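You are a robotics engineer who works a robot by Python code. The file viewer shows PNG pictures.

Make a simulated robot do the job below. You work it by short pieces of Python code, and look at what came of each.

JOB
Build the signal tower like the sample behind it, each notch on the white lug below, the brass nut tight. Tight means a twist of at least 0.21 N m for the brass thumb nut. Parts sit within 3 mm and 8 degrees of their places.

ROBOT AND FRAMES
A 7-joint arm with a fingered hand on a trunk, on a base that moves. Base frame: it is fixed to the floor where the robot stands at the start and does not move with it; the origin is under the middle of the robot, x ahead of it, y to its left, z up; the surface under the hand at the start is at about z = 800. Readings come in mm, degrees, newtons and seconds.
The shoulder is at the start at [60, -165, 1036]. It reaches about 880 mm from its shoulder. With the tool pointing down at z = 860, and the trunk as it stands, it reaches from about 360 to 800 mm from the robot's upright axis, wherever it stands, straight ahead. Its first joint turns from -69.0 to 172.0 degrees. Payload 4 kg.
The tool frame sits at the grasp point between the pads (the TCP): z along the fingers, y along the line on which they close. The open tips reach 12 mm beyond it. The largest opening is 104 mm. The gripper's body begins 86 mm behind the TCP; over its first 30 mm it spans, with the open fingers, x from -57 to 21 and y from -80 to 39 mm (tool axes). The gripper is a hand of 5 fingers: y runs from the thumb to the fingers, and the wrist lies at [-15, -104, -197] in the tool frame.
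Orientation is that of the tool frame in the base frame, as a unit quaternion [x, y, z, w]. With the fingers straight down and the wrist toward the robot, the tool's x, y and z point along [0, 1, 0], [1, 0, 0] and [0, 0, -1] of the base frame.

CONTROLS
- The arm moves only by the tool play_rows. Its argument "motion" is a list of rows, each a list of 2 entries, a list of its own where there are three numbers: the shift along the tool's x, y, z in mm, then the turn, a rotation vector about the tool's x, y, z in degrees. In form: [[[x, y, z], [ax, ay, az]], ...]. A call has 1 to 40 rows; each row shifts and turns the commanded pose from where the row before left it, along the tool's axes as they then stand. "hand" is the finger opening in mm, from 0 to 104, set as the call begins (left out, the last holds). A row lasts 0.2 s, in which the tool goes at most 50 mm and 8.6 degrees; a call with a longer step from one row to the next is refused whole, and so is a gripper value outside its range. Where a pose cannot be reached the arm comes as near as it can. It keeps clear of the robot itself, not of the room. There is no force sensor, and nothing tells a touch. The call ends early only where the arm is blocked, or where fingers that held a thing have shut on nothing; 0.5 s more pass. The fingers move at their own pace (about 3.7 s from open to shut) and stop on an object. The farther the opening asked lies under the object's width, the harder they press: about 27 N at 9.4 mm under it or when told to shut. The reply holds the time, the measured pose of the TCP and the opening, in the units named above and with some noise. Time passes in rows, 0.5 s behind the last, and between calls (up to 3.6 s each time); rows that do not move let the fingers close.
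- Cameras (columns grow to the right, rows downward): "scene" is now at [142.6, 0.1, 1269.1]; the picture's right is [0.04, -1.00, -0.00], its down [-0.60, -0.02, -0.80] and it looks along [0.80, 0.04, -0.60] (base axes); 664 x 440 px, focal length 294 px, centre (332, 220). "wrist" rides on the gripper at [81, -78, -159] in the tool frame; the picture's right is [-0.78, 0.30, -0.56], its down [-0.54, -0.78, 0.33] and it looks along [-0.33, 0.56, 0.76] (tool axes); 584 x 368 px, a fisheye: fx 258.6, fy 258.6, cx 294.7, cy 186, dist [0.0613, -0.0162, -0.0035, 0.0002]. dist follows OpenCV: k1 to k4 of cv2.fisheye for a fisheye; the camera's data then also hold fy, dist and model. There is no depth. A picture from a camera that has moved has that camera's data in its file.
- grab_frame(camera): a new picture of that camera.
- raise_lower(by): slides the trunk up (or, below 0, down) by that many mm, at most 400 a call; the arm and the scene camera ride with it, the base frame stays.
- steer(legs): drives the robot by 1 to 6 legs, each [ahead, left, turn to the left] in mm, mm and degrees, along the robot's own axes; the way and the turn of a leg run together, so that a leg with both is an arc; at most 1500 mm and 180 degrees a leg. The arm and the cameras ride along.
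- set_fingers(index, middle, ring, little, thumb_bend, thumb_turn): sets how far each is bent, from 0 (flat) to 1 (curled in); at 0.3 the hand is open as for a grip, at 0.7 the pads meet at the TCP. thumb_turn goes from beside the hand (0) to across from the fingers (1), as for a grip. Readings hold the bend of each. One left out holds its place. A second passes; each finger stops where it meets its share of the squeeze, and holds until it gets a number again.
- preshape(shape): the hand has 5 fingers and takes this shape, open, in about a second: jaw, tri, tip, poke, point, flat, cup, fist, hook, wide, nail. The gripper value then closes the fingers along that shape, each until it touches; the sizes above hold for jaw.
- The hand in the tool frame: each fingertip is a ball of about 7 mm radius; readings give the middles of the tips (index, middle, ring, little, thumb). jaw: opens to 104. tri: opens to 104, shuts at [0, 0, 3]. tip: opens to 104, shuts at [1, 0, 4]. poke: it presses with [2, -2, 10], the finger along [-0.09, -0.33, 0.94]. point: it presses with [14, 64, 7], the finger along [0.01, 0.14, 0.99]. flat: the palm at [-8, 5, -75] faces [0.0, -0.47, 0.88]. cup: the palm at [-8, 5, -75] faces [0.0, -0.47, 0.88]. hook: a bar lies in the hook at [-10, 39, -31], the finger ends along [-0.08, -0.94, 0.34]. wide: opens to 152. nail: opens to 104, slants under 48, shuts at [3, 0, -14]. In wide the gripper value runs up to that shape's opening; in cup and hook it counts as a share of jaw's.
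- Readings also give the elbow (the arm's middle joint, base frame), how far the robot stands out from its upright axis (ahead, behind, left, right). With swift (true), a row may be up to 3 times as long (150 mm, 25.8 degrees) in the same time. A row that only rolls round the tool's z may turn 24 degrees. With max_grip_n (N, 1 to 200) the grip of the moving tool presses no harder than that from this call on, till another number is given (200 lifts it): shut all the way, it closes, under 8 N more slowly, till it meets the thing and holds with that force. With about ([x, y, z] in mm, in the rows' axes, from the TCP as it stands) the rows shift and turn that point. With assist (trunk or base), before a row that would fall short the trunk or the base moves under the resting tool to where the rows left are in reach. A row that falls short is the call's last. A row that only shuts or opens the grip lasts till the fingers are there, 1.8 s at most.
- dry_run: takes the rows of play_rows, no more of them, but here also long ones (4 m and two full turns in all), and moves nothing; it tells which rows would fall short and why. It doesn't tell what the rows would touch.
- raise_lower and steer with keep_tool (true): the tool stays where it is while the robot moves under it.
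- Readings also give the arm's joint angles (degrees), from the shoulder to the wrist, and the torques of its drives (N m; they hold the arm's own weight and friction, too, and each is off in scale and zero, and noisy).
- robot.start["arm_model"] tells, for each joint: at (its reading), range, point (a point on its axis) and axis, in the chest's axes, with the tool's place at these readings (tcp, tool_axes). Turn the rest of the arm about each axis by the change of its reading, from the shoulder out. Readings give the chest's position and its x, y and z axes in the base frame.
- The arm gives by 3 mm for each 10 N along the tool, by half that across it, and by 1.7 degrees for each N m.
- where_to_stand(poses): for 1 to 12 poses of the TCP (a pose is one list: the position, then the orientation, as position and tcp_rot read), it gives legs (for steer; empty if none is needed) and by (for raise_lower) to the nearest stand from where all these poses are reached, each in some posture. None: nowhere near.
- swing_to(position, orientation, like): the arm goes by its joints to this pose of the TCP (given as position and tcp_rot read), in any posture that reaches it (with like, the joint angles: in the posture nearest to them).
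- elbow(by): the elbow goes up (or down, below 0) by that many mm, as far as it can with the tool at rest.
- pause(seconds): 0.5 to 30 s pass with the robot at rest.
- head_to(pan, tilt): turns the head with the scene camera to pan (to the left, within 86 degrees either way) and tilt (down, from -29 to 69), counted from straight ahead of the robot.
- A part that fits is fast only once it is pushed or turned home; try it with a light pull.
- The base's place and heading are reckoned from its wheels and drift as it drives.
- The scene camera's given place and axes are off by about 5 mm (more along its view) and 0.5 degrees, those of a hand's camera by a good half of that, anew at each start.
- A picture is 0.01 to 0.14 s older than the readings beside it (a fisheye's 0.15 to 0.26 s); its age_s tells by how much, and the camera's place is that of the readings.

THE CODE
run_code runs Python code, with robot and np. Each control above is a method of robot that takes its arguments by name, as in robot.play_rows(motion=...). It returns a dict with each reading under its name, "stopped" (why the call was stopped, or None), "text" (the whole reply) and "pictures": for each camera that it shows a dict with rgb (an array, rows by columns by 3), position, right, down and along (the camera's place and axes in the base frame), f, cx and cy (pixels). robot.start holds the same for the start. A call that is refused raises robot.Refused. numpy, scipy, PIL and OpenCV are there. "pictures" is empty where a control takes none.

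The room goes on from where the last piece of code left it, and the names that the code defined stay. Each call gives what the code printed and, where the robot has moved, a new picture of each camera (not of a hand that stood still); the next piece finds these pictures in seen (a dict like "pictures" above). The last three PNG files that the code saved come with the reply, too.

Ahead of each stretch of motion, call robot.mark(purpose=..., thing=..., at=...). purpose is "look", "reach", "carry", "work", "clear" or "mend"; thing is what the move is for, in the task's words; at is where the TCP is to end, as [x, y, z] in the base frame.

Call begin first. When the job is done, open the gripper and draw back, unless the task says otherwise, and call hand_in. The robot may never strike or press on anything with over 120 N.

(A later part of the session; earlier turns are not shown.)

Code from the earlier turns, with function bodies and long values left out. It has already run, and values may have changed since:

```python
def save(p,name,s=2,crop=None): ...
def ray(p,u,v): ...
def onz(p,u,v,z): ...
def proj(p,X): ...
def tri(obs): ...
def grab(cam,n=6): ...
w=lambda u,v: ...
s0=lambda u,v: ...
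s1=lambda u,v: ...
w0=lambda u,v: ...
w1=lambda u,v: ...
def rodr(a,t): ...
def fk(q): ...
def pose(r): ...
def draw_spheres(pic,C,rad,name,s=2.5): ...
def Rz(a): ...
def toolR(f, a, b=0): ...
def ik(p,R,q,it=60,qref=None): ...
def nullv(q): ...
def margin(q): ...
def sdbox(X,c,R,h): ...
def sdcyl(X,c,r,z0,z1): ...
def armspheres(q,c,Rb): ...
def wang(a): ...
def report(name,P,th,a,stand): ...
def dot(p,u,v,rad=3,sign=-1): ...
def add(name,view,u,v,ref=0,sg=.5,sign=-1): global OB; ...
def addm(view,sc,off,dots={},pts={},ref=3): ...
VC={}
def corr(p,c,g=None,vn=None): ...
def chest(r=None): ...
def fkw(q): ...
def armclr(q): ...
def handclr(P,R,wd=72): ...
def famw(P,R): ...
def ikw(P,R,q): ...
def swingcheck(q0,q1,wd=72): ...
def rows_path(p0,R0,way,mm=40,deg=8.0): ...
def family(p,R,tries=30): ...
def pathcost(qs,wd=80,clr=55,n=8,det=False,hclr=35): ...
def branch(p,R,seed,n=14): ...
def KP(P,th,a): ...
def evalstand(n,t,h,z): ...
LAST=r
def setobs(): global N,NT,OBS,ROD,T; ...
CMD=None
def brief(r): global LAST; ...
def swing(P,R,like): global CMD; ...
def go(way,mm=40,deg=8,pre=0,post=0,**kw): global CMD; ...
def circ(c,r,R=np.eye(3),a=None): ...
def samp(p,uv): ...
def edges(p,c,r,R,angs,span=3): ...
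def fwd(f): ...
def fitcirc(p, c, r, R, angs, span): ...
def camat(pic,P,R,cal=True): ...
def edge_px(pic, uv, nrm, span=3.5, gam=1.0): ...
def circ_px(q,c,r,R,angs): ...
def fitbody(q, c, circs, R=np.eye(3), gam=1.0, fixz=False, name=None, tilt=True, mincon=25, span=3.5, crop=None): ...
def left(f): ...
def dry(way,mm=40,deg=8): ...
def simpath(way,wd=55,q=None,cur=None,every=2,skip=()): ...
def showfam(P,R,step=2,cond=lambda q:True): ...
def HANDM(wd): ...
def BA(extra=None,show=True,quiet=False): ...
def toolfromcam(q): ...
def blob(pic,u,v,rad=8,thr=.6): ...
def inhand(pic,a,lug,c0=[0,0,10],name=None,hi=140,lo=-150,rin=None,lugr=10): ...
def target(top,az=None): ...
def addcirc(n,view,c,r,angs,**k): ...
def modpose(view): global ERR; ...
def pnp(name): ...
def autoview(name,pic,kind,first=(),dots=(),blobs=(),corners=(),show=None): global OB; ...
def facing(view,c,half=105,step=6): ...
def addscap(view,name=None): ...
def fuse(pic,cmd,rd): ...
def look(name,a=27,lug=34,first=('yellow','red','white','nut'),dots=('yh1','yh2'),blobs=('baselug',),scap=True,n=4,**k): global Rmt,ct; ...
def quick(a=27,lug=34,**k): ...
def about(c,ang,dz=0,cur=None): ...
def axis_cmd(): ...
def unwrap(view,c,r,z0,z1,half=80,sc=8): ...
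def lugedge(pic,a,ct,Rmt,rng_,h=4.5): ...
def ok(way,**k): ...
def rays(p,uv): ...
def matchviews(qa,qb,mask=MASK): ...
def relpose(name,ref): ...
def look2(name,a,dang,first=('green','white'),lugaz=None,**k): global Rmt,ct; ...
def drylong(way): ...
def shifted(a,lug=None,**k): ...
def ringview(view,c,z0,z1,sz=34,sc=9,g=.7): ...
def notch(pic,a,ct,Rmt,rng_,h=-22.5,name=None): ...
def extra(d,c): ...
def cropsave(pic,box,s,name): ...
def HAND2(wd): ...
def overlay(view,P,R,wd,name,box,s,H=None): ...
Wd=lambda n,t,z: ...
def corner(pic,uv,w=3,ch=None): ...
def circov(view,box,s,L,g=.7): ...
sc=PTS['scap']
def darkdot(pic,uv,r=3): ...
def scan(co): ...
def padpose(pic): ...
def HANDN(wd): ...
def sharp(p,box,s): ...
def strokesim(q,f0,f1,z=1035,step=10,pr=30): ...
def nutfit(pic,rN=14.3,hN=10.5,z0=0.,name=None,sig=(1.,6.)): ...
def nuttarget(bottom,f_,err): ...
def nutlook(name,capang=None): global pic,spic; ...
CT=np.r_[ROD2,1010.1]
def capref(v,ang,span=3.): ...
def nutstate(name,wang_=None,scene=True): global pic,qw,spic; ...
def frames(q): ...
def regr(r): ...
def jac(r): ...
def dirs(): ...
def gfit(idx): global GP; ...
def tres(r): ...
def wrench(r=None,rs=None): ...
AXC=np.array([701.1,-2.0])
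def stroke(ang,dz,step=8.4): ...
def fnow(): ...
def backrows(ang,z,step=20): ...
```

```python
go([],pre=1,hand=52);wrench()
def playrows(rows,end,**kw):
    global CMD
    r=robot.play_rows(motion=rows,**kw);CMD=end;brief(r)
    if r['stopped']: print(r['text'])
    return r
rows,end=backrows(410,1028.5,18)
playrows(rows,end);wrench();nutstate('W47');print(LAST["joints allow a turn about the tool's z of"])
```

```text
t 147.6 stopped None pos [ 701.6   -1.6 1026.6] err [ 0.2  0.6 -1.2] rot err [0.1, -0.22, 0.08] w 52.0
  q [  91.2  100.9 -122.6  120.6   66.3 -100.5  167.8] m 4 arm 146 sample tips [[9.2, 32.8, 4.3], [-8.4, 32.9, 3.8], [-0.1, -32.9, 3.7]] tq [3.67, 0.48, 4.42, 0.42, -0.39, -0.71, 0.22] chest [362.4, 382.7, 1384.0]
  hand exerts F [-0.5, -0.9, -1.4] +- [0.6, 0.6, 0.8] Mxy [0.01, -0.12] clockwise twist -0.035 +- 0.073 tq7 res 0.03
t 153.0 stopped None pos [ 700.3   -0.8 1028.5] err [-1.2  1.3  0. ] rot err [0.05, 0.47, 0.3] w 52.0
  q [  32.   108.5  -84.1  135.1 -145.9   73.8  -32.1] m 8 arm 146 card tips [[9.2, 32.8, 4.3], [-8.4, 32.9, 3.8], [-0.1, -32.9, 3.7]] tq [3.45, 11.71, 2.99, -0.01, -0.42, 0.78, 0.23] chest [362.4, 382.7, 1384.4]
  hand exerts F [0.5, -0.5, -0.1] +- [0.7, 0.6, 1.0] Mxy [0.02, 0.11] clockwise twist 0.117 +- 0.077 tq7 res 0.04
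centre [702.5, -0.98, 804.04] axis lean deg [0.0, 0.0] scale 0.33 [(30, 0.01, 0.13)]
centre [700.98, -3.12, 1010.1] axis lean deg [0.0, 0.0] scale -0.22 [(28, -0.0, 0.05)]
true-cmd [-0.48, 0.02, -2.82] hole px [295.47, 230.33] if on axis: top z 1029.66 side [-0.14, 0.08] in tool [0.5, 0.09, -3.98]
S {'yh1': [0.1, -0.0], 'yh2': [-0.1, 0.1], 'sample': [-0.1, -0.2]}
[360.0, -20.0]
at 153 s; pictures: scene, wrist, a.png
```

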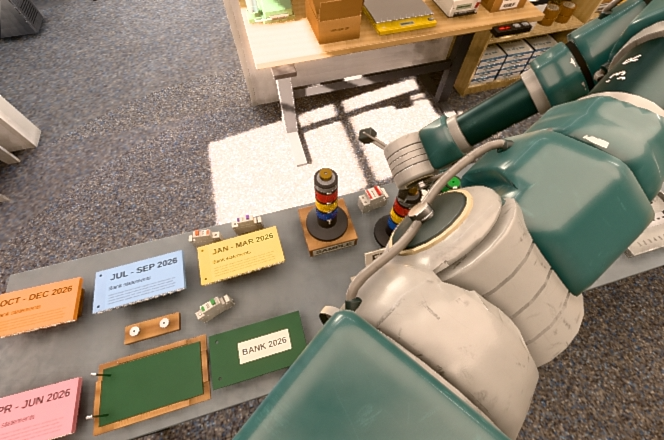

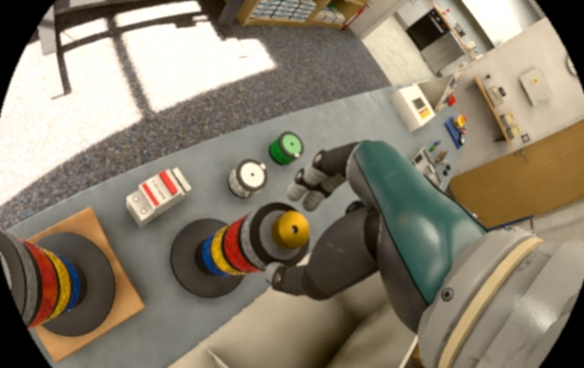

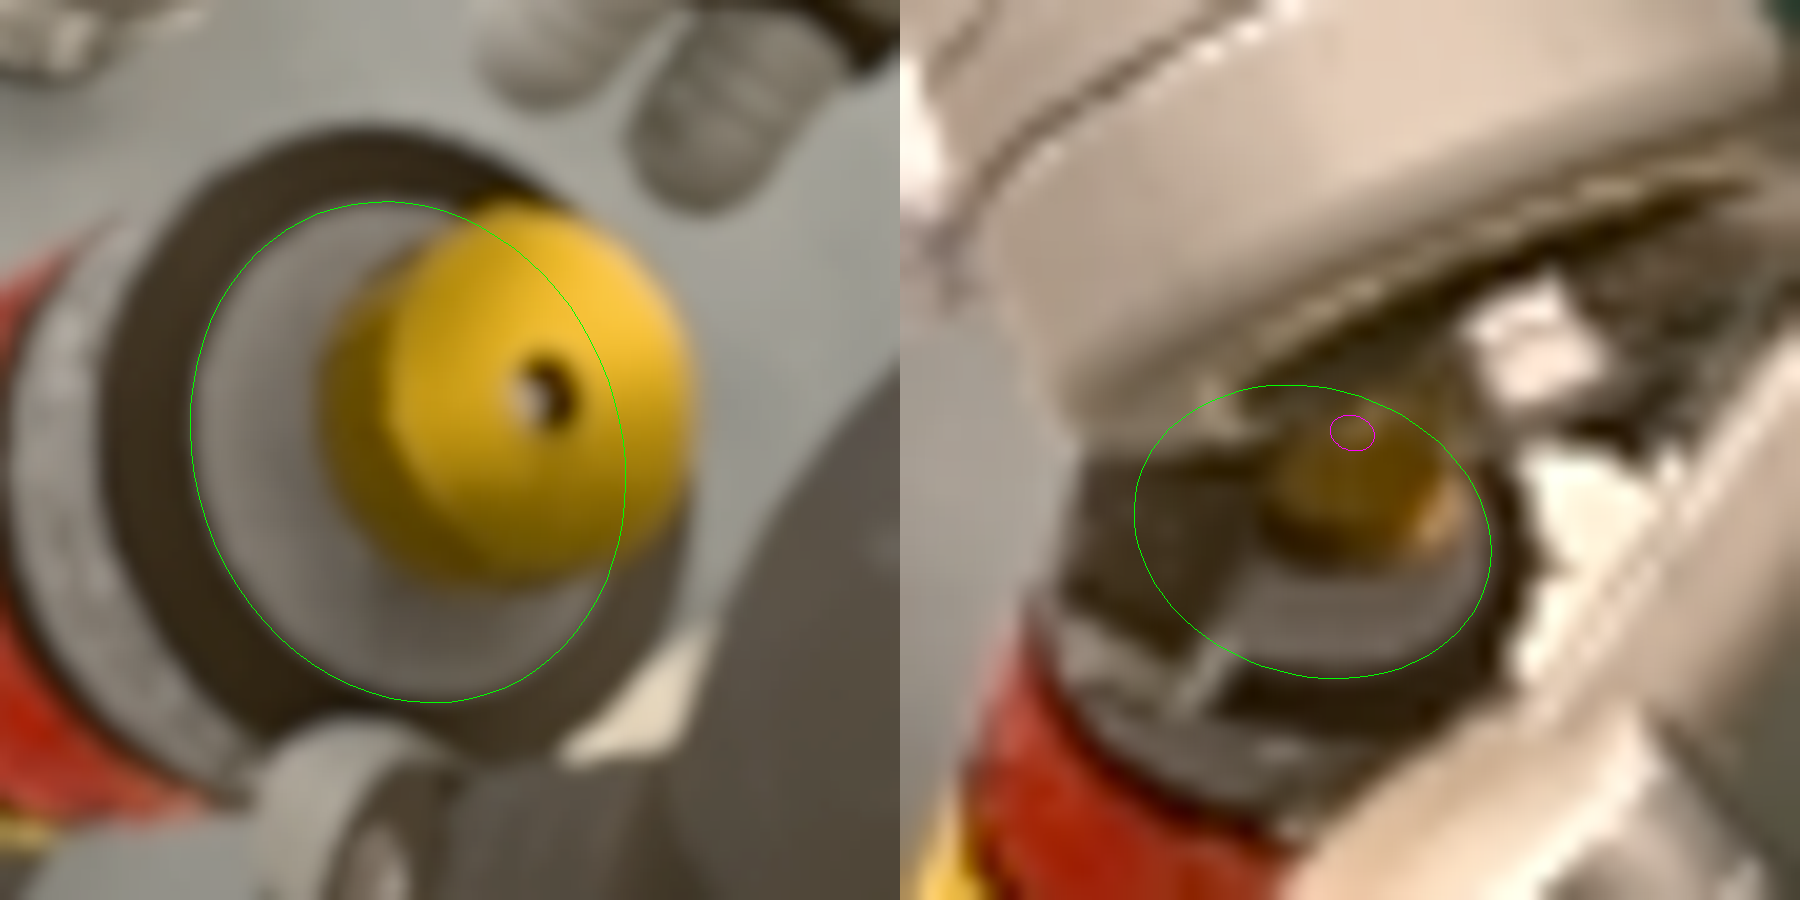

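```python
def nutheight(v,cap_ang,nut_ang,c0=None,z0=18):
    q_=VC[v];c0=CT if c0 is None else c0;d=q_['position']-c0;a0=np.degrees(np.arctan2(d[1],d[0]))
    c_,_=fitbody(q_,c0,[(0,20.82,a0+cap_ang)],tilt=False,fixz=True,span=2.5)
    n_,_=fitbody(q_,c_+[0,0,z0],[(0,14.3,a0+nut_ang)],tilt=False,fixz=True,span=2.5)
    o=q_['position'];d=n_-o;s_=((c_[:2]-o[:2])@d[:2])/(d[:2]@d[:2]);print(v,'nut top over cap',(o+s_*d-c_).round(2).tolist())
nutheight('W47',np.r_[-85:100:4],np.r_[0:360:6]);nutheight('W33',np.r_[-95:100:4],np.r_[0:360:6],sc,16);nutheight('W39',np.r_[-95:100:4],np.r_[0:360:6],sc,16)
go([],pre=1,hand=0);wrench()
def roll(ang,dz,step=14,post=0,dxy=(0,0),**kw):
    n=int(np.ceil(abs(ang)/step));end=(CMD[0]+[*dxy,dz],Rz(-ang)@CMD[1]);rows=[]
    for k in range(n): rows.append([((Rz(-ang*k/n)@CMD[1]).T@np.array([*dxy,dz])/n).tolist(),[0,0,ang/n]])
    return playrows(rows+[[[0,0,0],[0,0,0]]]*post,end,**kw)
try: roll(224,-1.8)
except robot.Refused as e: print('refused',e);roll(224,-1.8,8.5)
wrench();nutstate('W48');print(fnow(),LAST["joints allow a turn about the tool's z of"])
```

```text
centre [701.54, -2.32, 1010.1] axis lean deg [0.0, 0.0] scale -1.03 [(47, -0.01, 0.07)]
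centre [701.94, -3.35, 1028.1] axis lean deg [0.0, 0.0] scale -1.07 [(60, -0.0, 0.11)]
W47 nut top over cap [0.75, -0.43, 18.93]
centre [815.6, 160.29, 1055.54] axis lean deg [0.0, 0.0] scale -0.51 [(49, -0.0, 0.02)]
centre [815.41, 160.13, 1071.54] axis lean deg [0.0, 0.0] scale -1.79 [(60, -0.02, 0.1)]
W33 nut top over cap [0.03, -0.05, 15.75]
centre [814.82, 161.0, 1055.54] axis lean deg [0.0, 0.0] scale -0.16 [(49, 0.01, 0.05)]
centre [814.47, 160.68, 1071.54] axis lean deg [0.0, 0.0] scale -2.54 [(60, -0.01, 0.08)]
W39 nut top over cap [0.04, -0.06, 15.65]
t 155.7 stopped None pos [ 700.3   -1.3 1028.6] err [-1.2  0.8  0.1] rot err [-0.04, 0.34, 0.07] w 19.3
  q [  32.1  108.4  -84.   135.  -145.7   73.9  -32.1] m 9 arm 148 card tips [[8.3, 16.8, 3.9], [-8.8, 15.2, 3.6], [0.3, -18.4, 2.4]] tq [4.18, 12.09, 4.0, 0.01, -0.99, 0.52, 0.29] chest [362.2, 382.9, 1386.8]
  hand exerts F [2.4, -0.1, 0.5] +- [0.7, 0.6, 1.0] Mxy [0.08, -0.01] clockwise twist -0.008 +- 0.077 tq7 res 0.10
t 159.3 stopped None pos [ 701.7   -2.7 1026.6] err [ 0.2 -0.6 -0.1] rot err [0.09, 0.33, -0.43] w 17.5
  q [  47.3  118.  -101.5  106.5  -16.8   35.4   66.5] m 29 arm 164 card tips [[8.3, 15.4, 3.4], [-8.8, 15.2, 3.6], [0.3, -18.4, 2.4]] tq [0.65, 10.14, 3.01, -0.95, 0.2, 0.69, 0.26] chest [360.7, 381.6, 1383.3]
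  hand exerts F [-1.5, 0.9, -1.5] +- [0.6, 0.6, 0.9] Mxy [0.06, 0.0] clockwise twist 0.003 +- 0.075 tq7 res 0.07
centre [700.25, -2.04, 804.04] axis lean deg [0.0, 0.0] scale 0.28 [(30, 0.02, 0.13)]
centre [701.12, -1.2, 1010.1] axis lean deg [0.0, 0.0] scale -0.03 [(28, -0.0, 0.04)]
true-cmd [0.97, -0.99, -0.4] hole px [294.27, 230.13] if on axis: top z 1029.15 side [0.08, -0.29] in tool [0.94, 0.28, -2.85]
S {'yh1': [0.0, 0.0], 'yh2': [-0.0, 0.0], 'sample': [-0.1, -0.0]}
150.99040477247883 [190.0, -240.0]
at 159 s; pictures: scene, wrist, a.png
```

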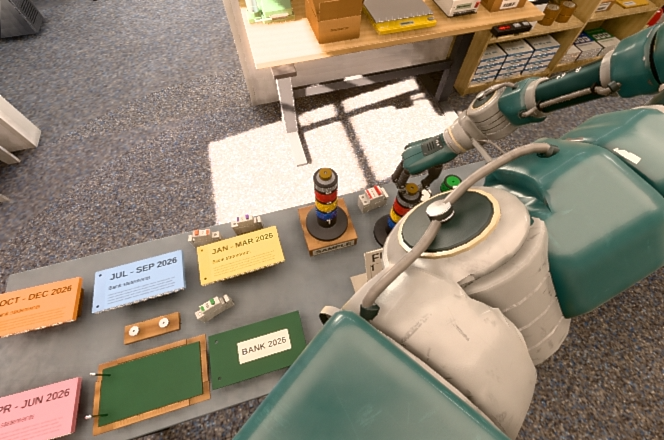

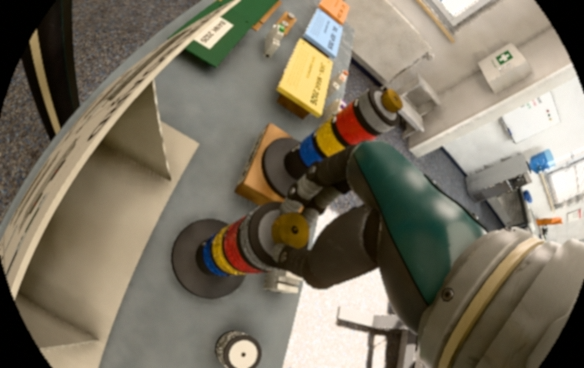

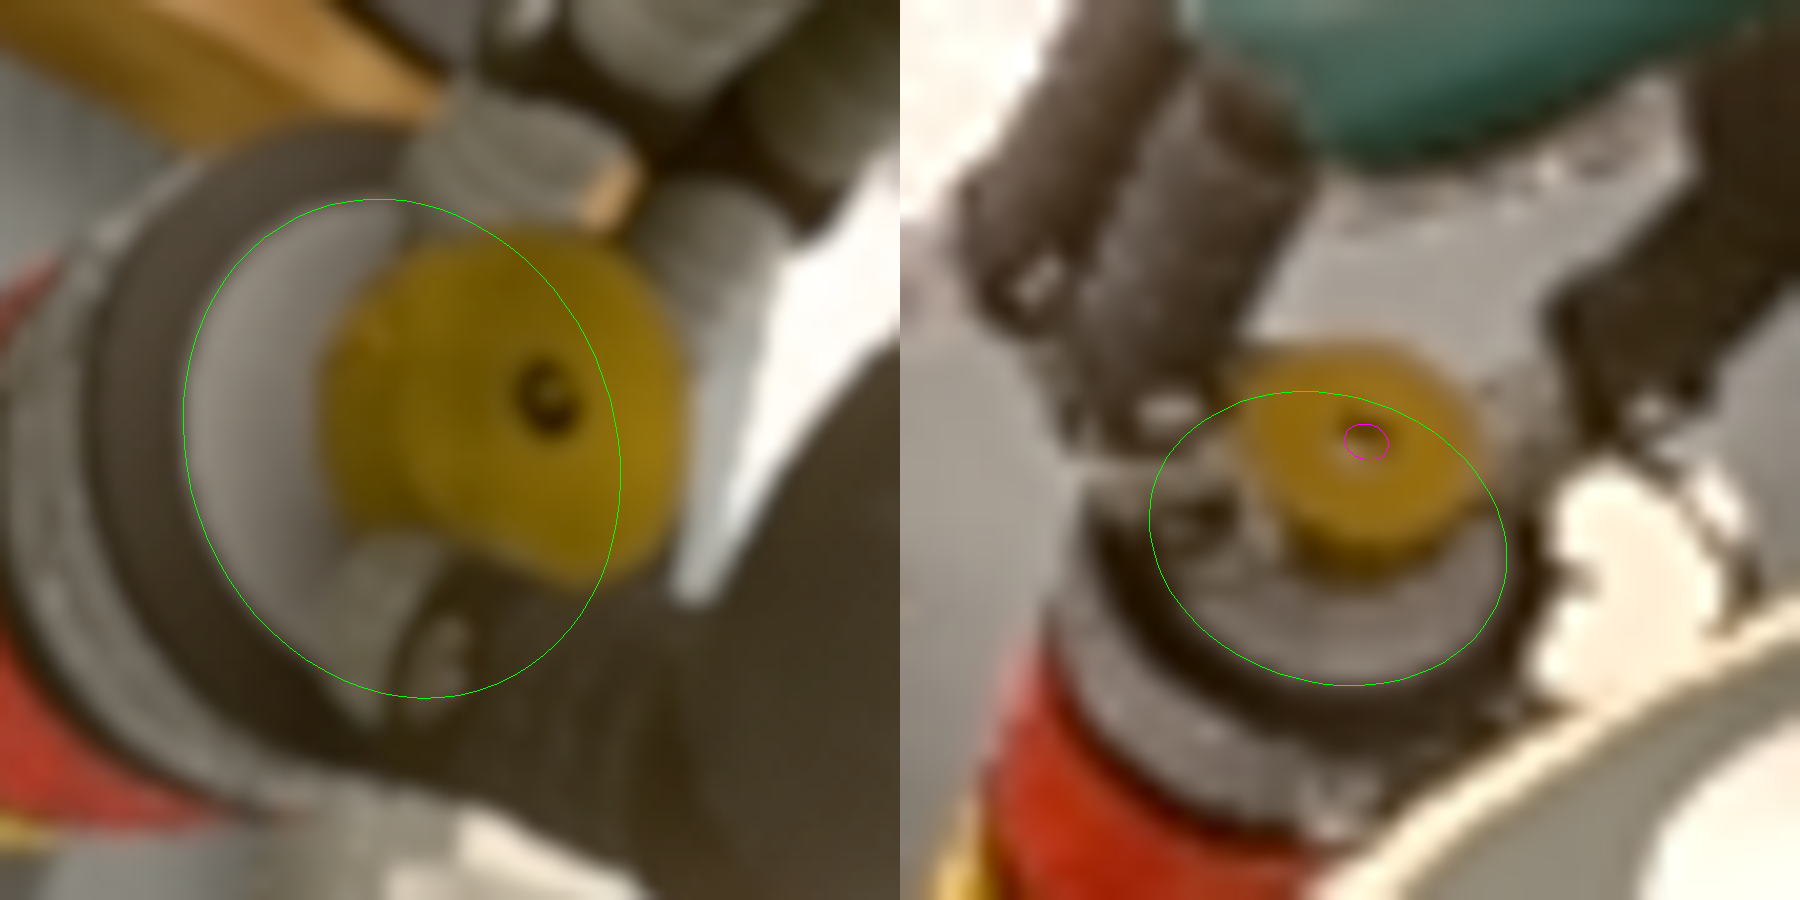

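```python
nutheight('W48',np.r_[-80:30:4],np.r_[-20:30:5,95:200:5]);nutheight('W44',np.r_[-80:30:4],np.r_[-20:30:5,95:200:5],z0=20)
roll(180,-1.0,12,post=1)
wrench();nutstate('W49');print(fnow(),LAST["joints allow a turn about the tool's z of"])
```

```text
centre [701.77, -2.04, 1010.1] axis lean deg [0.0, 0.0] scale 0.01 [(28, -0.0, 0.04)]
centre [703.14, -2.54, 1028.1] axis lean deg [0.0, 0.0] scale -2.34 [(27, 0.03, 0.18)]
W48 nut top over cap [0.23, -0.82, 19.61]
centre [701.82, -2.08, 1010.1] axis lean deg [0.0, 0.0] scale 0.28 [(28, -0.01, 0.04)]
centre [701.93, -2.94, 1030.1] axis lean deg [0.0, 0.0] scale -4.53 [(31, -0.01, 0.16)]
W44 nut top over cap [0.2, -0.84, 19.88]
t 162.6 stopped None pos [ 699.9   -0.1 1026.7] err [-1.6  2.   1. ] rot err [0.06, 0.22, 0.05] w 17.5
  q [  89.5  102.4 -121.9  124.1   60.7  -99.5  165.4] m 6 arm 150 sample tips [[8.3, 15.4, 3.4], [-10.2, 13.4, 3.8], [0.9, -17.9, 2.8]] tq [3.11, 0.74, 4.2, -0.26, -0.62, -0.5, 0.27] chest [362.1, 382.5, 1383.2]
  hand exerts F [0.7, -2.1, -4.1] +- [0.6, 0.6, 0.9] Mxy [0.04, -0.05] clockwise twist 0.033 +- 0.074 tq7 res 0.08
centre [701.59, -1.99, 804.04] axis lean deg [0.0, 0.0] scale 0.68 [(30, 0.02, 0.1)]
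centre [700.1, -2.04, 1010.1] axis lean deg [0.0, 0.0] scale -0.25 [(28, 0.0, 0.06)]
true-cmd [0.0, 0.45, -1.35] hole px [294.99, 228.61] if on axis: top z 1028.16 side [0.36, -1.23] in tool [1.29, 1.21, -3.82]
S {'yh1': [0.1, -0.0], 'yh2': [-0.1, 0.1], 'sample': [-0.1, -0.2]}
-29.00959522752118 [10.0, -360.0]
at 163 s; pictures: scene, wrist, a.png
```

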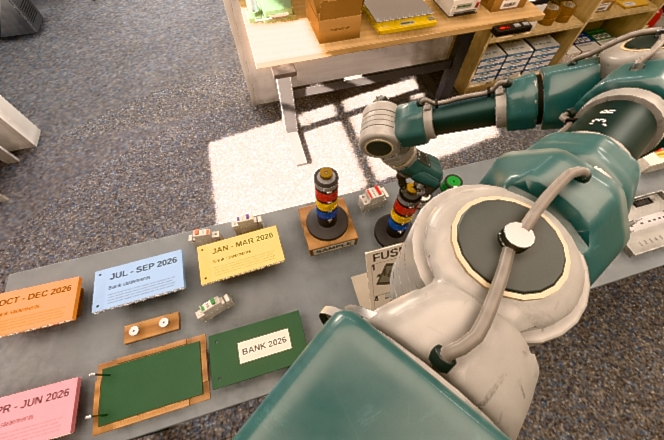

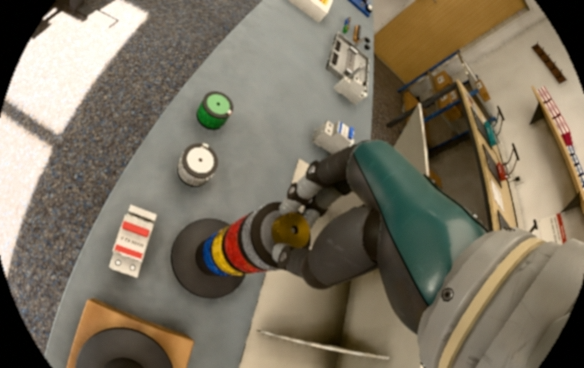

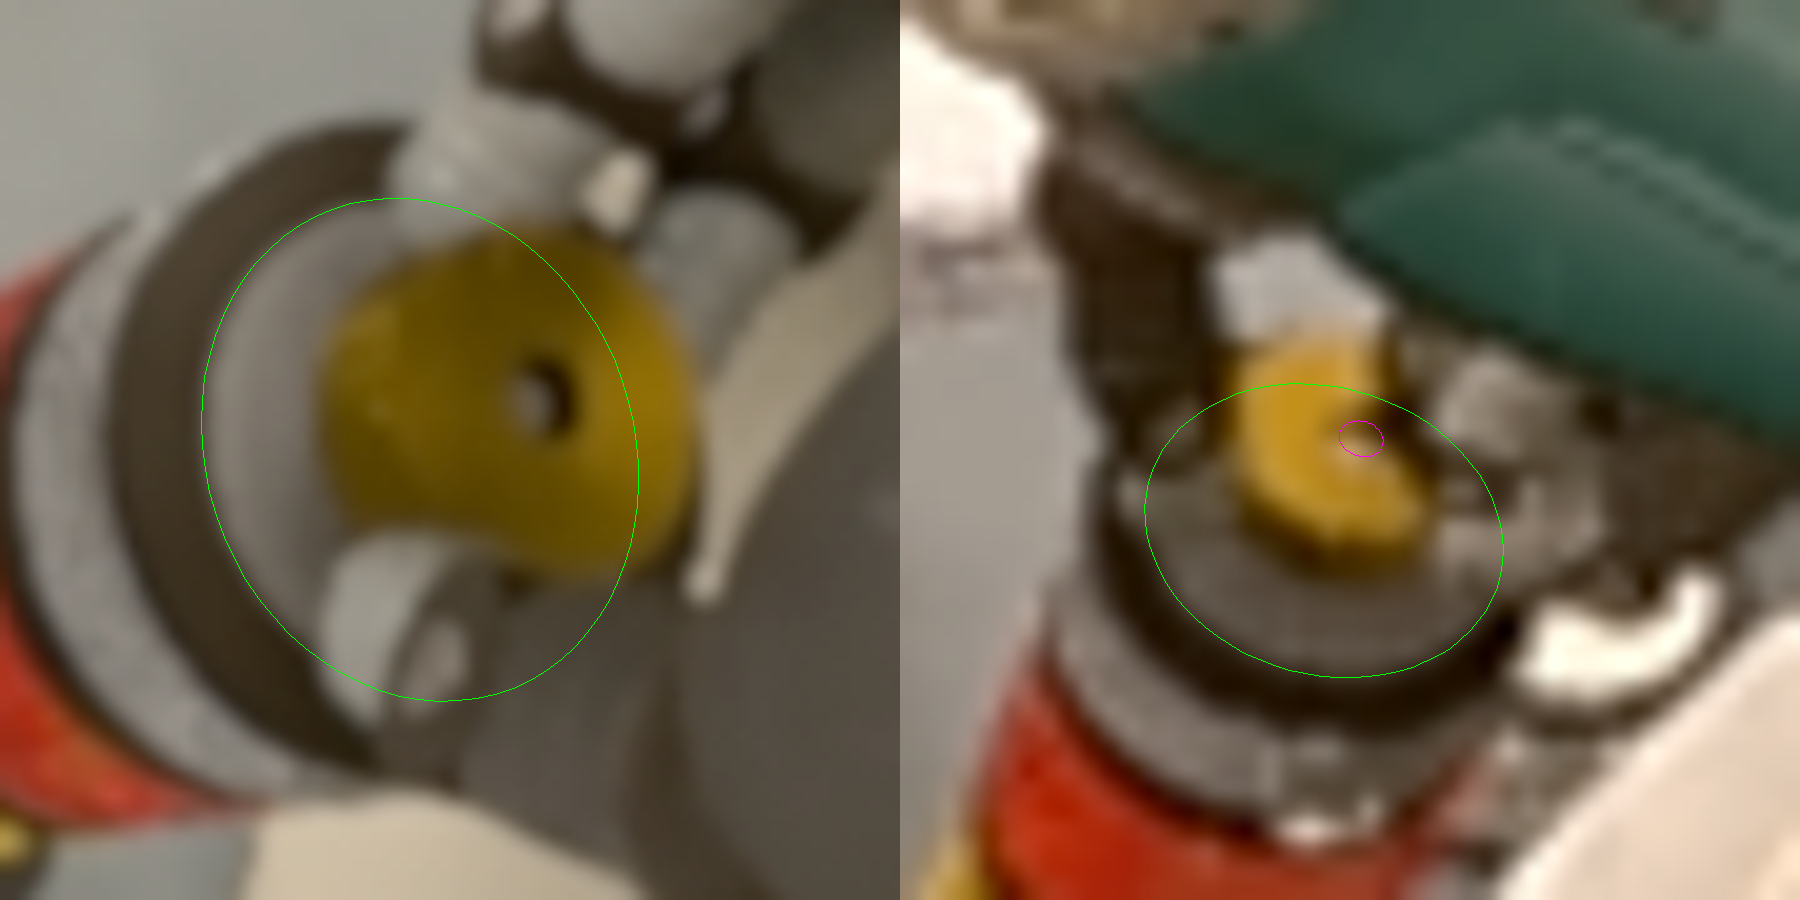

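```python
go([],pre=1,hand=46);wrench()
rows,end=backrows(406,1028.2,20)
playrows(rows,end);wrench();nutstate('W50');print(fnow(),LAST["joints allow a turn about the tool's z of"])
nutheight('W50',np.r_[-85:100:4],np.r_[0:360:6])
```

```text
t 164.1 stopped None pos [ 702.8   -2.9 1024.2] err [ 1.3 -0.8 -1.5] rot err [0.11, -0.03, 0.05] w 45.8
  q [  89.4  102.2 -121.9  123.9   60.7  -99.2  165.5] m 6 arm 150 sample tips [[9.5, 30.2, 4.4], [-8.9, 31.2, 4.9], [-0.5, -31.3, 2.8]] tq [3.63, 0.04, 4.44, 0.42, -0.38, -0.73, 0.16] chest [362.1, 381.5, 1383.3]
  hand exerts F [0.1, -0.3, -0.7] +- [0.6, 0.6, 0.9] Mxy [-0.01, 0.02] clockwise twist -0.030 +- 0.074 tq7 res -0.03
t 168.9 stopped None pos [ 701.6   -1.4 1027.5] err [ 0.1  0.7 -0.7] rot err [-0.02, 0.11, 0.37] w 46.0
  q [  32.6  108.9  -85.2  135.3 -147.8   72.7  -33. ] m 8 arm 146 card tips [[9.5, 30.2, 4.4], [-8.9, 31.2, 4.9], [-0.5, -31.3, 2.8]] tq [3.05, 11.75, 3.01, 0.69, -0.59, 0.59, 0.17] chest [361.4, 382.2, 1385.9]
  hand exerts F [-0.1, 0.3, 0.7] +- [0.7, 0.6, 1.1] Mxy [0.04, -0.04] clockwise twist -0.060 +- 0.078 tq7 res -0.02
centre [704.81, -1.38, 804.04] axis lean deg [0.0, 0.0] scale -0.06 [(30, 0.01, 0.13)]
centre [701.17, -3.39, 1010.1] axis lean deg [0.0, 0.0] scale 0.71 [(28, -0.01, 0.07)]
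true-cmd [-0.25, -0.19, -3.76] hole px [294.99, 230.89] if on axis: top z 1027.67 side [-0.12, 0.07] in tool [0.34, -0.15, -3.23]
S {'yh1': [0.1, 0.0], 'yh2': [-0.1, 0.0], 'sample': [-0.1, -0.3]}
16.990404772478836 [360.0, -20.0]
centre [701.66, -2.13, 1010.1] axis lean deg [0.0, 0.0] scale -1.50 [(45, 0.01, 0.06)]
centre [702.62, -2.39, 1028.1] axis lean deg [0.0, 0.0] scale -2.37 [(60, 0.01, 0.14)]
W50 nut top over cap [0.85, -0.46, 17.69]
at 169 s; pictures: scene, wrist, a.png
```

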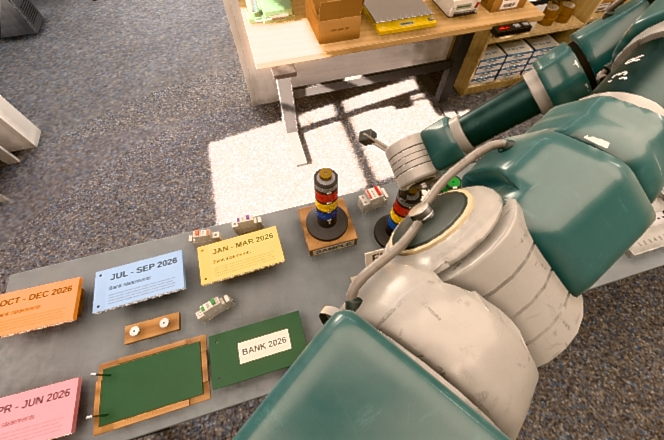

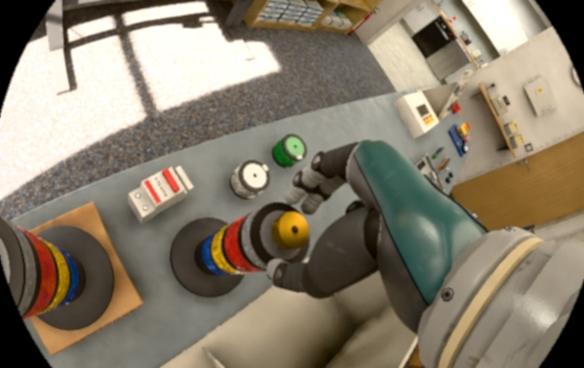

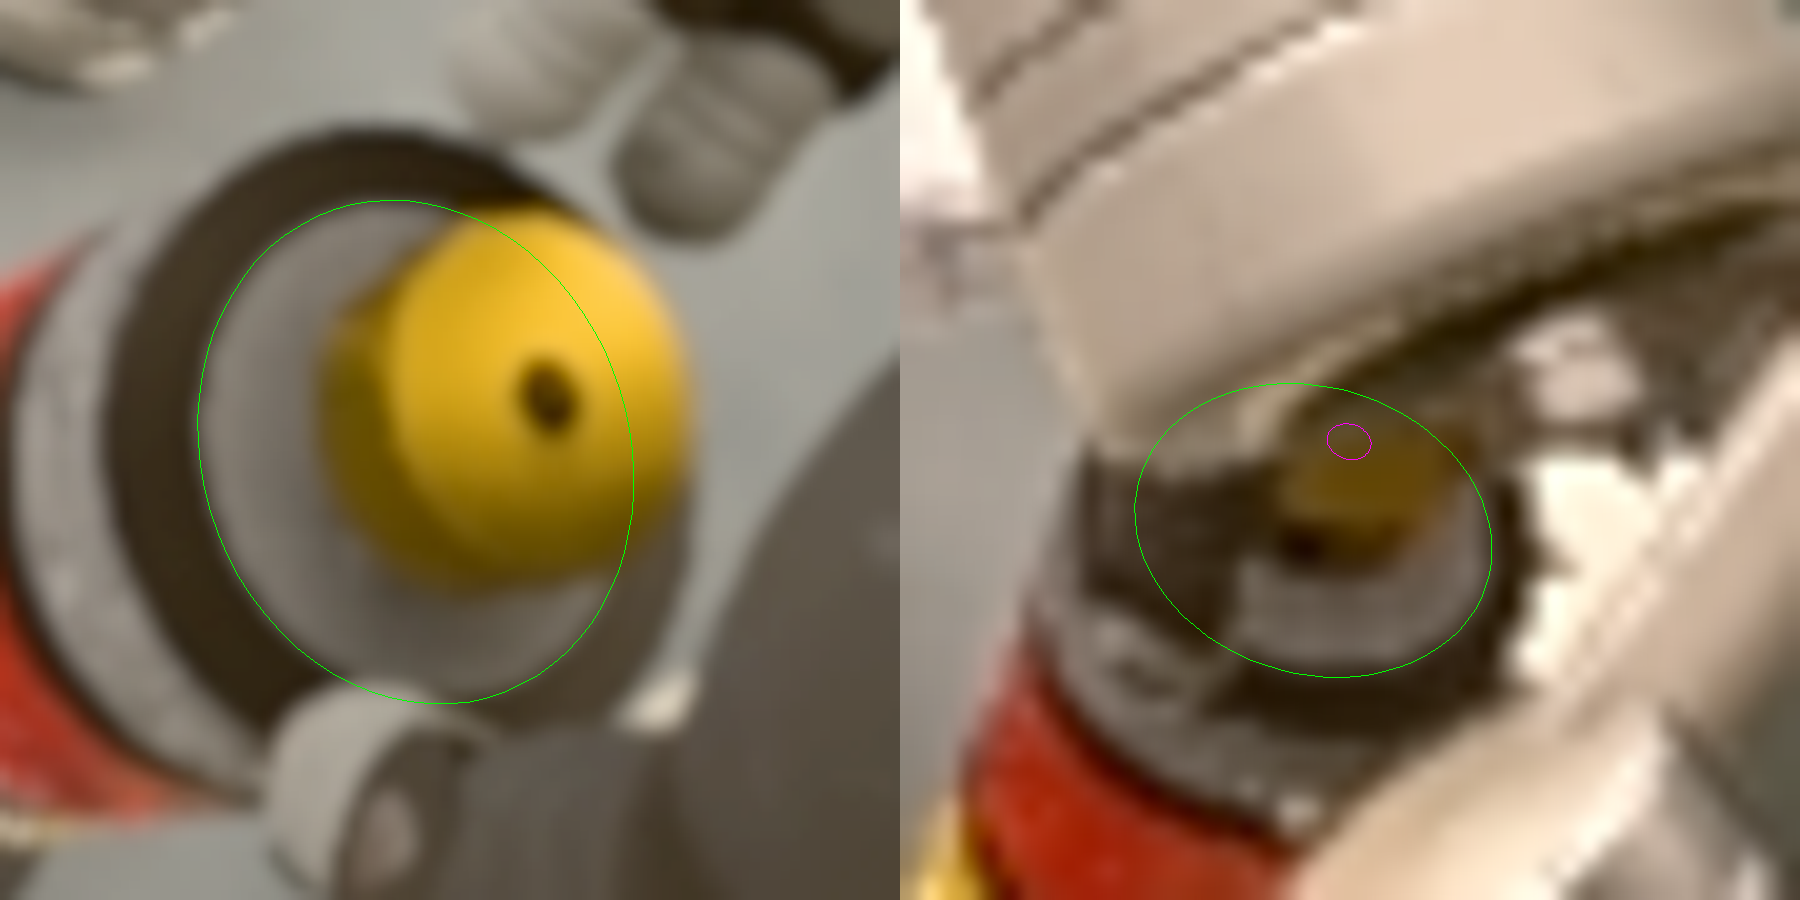

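```python
go([],pre=1,hand=0)
roll(405,-1.3,14,post=1)
wrench();nutstate('W51');print(fnow(),LAST["joints allow a turn about the tool's z of"])
```

```text
t 170.8 stopped None pos [ 701.5   -1.4 1027.4] err [ 0.   0.7 -0.8] rot err [0.13, -0.1, 0.03] w 19.8
  q [  32.6  108.9  -85.2  135.4 -147.8   72.8  -32.7] m 8 arm 146 card tips [[8.9, 16.0, 4.5], [-9.4, 15.5, 3.2], [-1.0, -17.7, 2.9]] tq [2.56, 11.49, 3.01, 0.35, -0.59, 0.67, 0.2] chest [361.3, 382.1, 1385.8]
t 177.7 stopped None pos [ 701.2   -1.4 1026.2] err [-0.3  0.7 -0.7] rot err [0.14, 0.08, -0.01] w 17.9
  q [  88.7  102.3 -121.4  124.4   60.1  -99.   165. ] m 7 arm 150 sample tips [[9.3, 16.1, 2.8], [-9.1, 15.5, 4.9], [0.4, -17.1, 3.4]] tq [3.79, 1.36, 5.68, 0.02, -0.72, -1.46, 0.21] chest [362.6, 382.5, 1383.1]
  hand exerts F [-0.3, -2.3, 4.4] +- [0.6, 0.6, 0.9] Mxy [0.13, 0.02] clockwise twist -0.029 +- 0.074 tq7 res 0.02
centre [701.24, -2.28, 804.04] axis lean deg [0.0, 0.0] scale 0.88 [(30, -0.01, 0.09)]
centre [699.01, -2.37, 1010.1] axis lean deg [0.0, 0.0] scale 0.31 [(28, -0.01, 0.05)]
true-cmd [0.78, 0.16, -3.08] hole px [296.58, 231.03] if on axis: top z 1027.61 side [-0.1, 0.33] in tool [-0.69, 0.17, -3.78]
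S {'yh1': [0.1, 0.0], 'yh2': [-0.0, 0.0], 'sample': [-0.2, -0.2]}
-28.00959522752115 [10.0, -360.0]
at 178 s; pictures: scene, wrist, a.png
```

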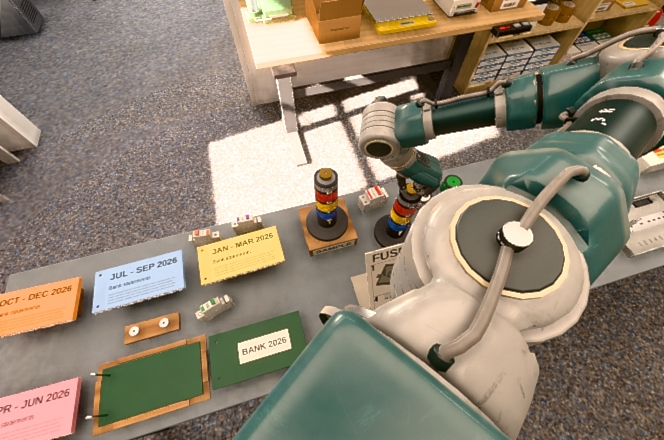

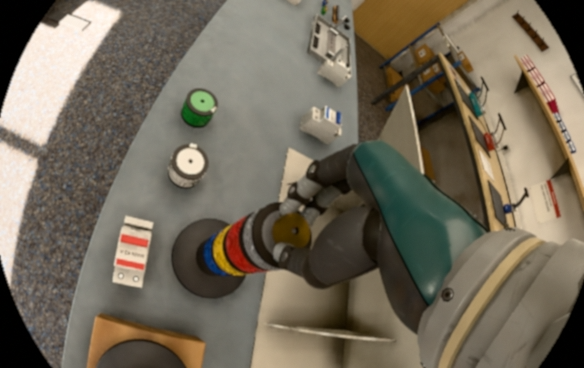

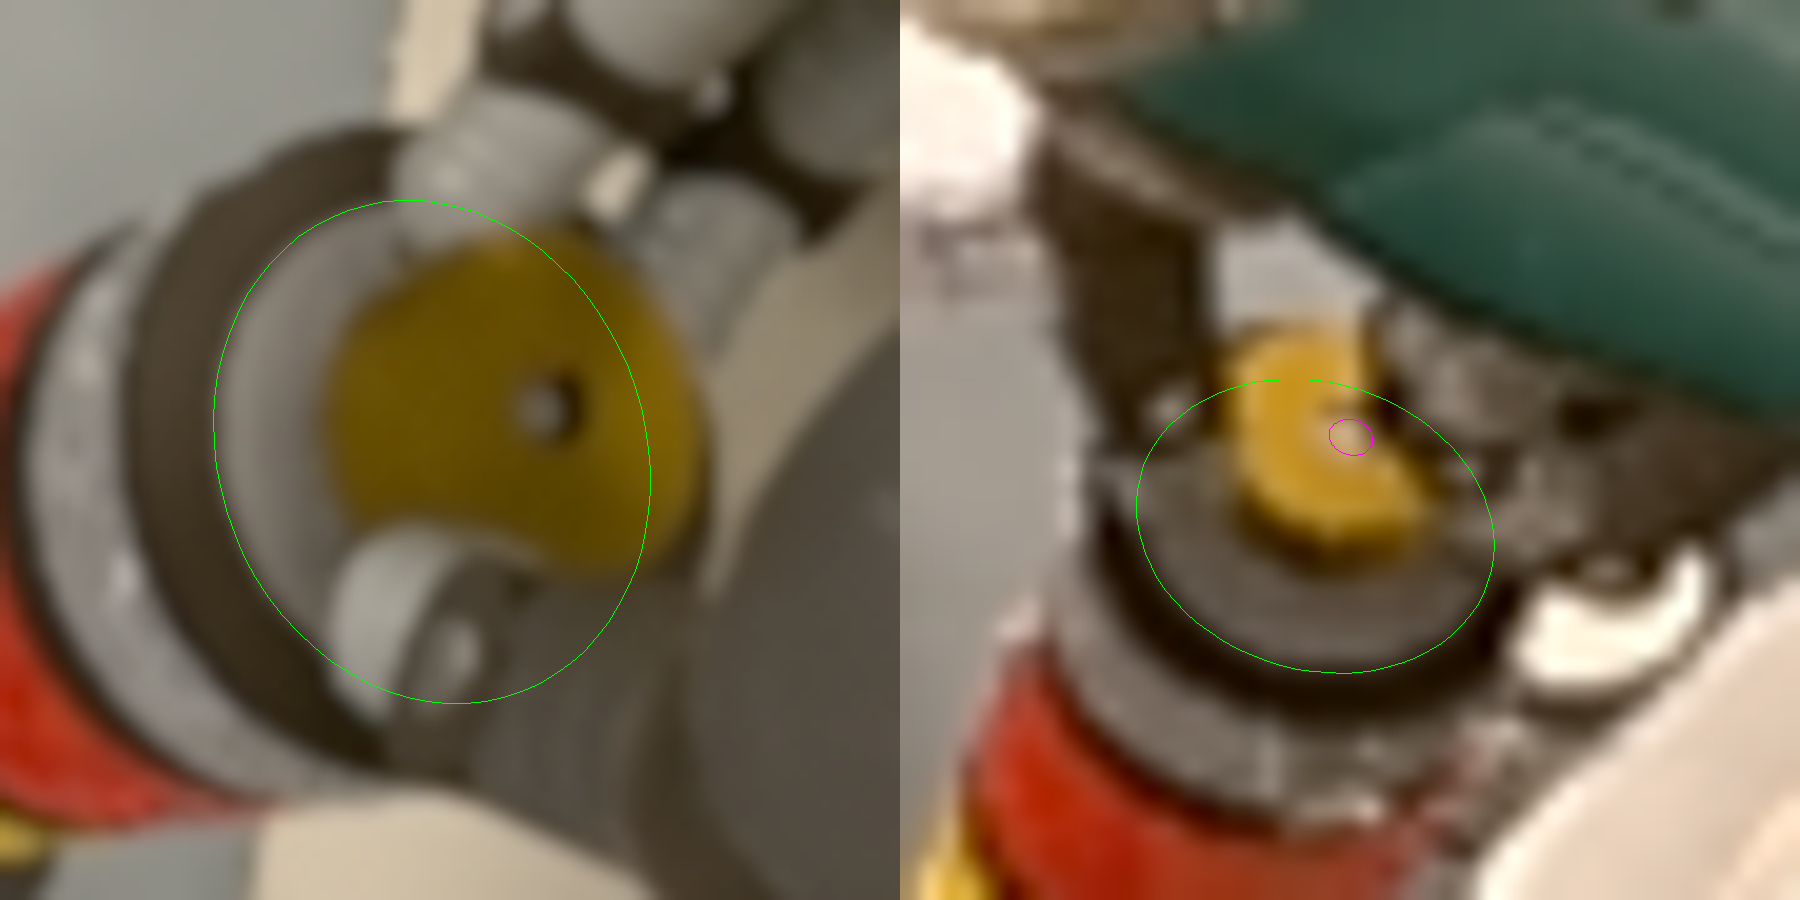

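```python
go([],pre=1,hand=46);wrench()
rows,end=backrows(405,1027.5,20)
playrows(rows+[[[0,0,0],[0,0,0]]],end);wrench();nutstate('W52');print(fnow(),LAST["joints allow a turn about the tool's z of"])
nutheight('W52',np.r_[-85:100:4],np.r_[0:360:6],z0=17)
```

```text
t 179.4 stopped None pos [ 702.    -1.4 1028.2] err [0.5 0.7 1.3] rot err [0.22, -0.06, -0.01] w 45.6
  q [  88.7  102.5 -121.2  124.5   60.1  -99.2  164.8] m 7 arm 151 sample tips [[7.8, 29.5, 3.8], [-9.1, 30.5, 4.0], [0.3, -31.6, 2.7]] tq [3.25, 0.56, 4.78, 0.6, -0.33, -0.78, 0.15] chest [362.4, 382.5, 1383.1]
  hand exerts F [-0.3, -0.2, 0.3] +- [0.6, 0.6, 0.9] Mxy [0.05, -0.01] clockwise twist -0.033 +- 0.074 tq7 res -0.04
t 184.2 stopped None pos [ 701.7   -1.4 1028.7] err [0.2 0.7 1.2] rot err [-0.34, -0.05, 0.26] w 45.5
  q [  30.   109.   -83.2  135.4 -147.8   72.6  -32.1] m 8 arm 147 card tips [[7.8, 29.5, 3.8], [-9.1, 30.5, 4.0], [0.3, -31.6, 2.7]] tq [3.32, 12.45, 2.76, 0.13, -0.44, 0.69, 0.21] chest [360.8, 382.5, 1386.4]
  hand exerts F [0.1, -0.6, 0.2] +- [0.7, 0.6, 1.1] Mxy [0.11, 0.04] clockwise twist 0.039 +- 0.078 tq7 res 0.02
centre [703.5, -0.7, 804.04] axis lean deg [0.0, 0.0] scale 0.17 [(30, 0.02, 0.11)]
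centre [701.32, -2.17, 1010.1] axis lean deg [0.0, 0.0] scale -0.01 [(28, 0.01, 0.06)]
true-cmd [-0.04, -0.28, -1.11] hole px [293.7, 233.35] if on axis: top z 1027.02 side [-1.22, 0.68] in tool [-0.66, -1.2, -0.63]
S {'yh1': [0.1, -0.0], 'yh2': [-0.0, 0.1], 'sample': [-0.1, -0.2]}
16.990404772478836 [360.0, -20.0]
centre [701.67, -2.16, 1010.1] axis lean deg [0.0, 0.0] scale -1.02 [(45, 0.01, 0.09)]
centre [702.66, -2.5, 1027.1] axis lean deg [0.0, 0.0] scale -2.05 [(56, -0.01, 0.13)]
W52 nut top over cap [0.91, -0.48, 16.78]
at 184 s; pictures: scene, wrist, a.png
```

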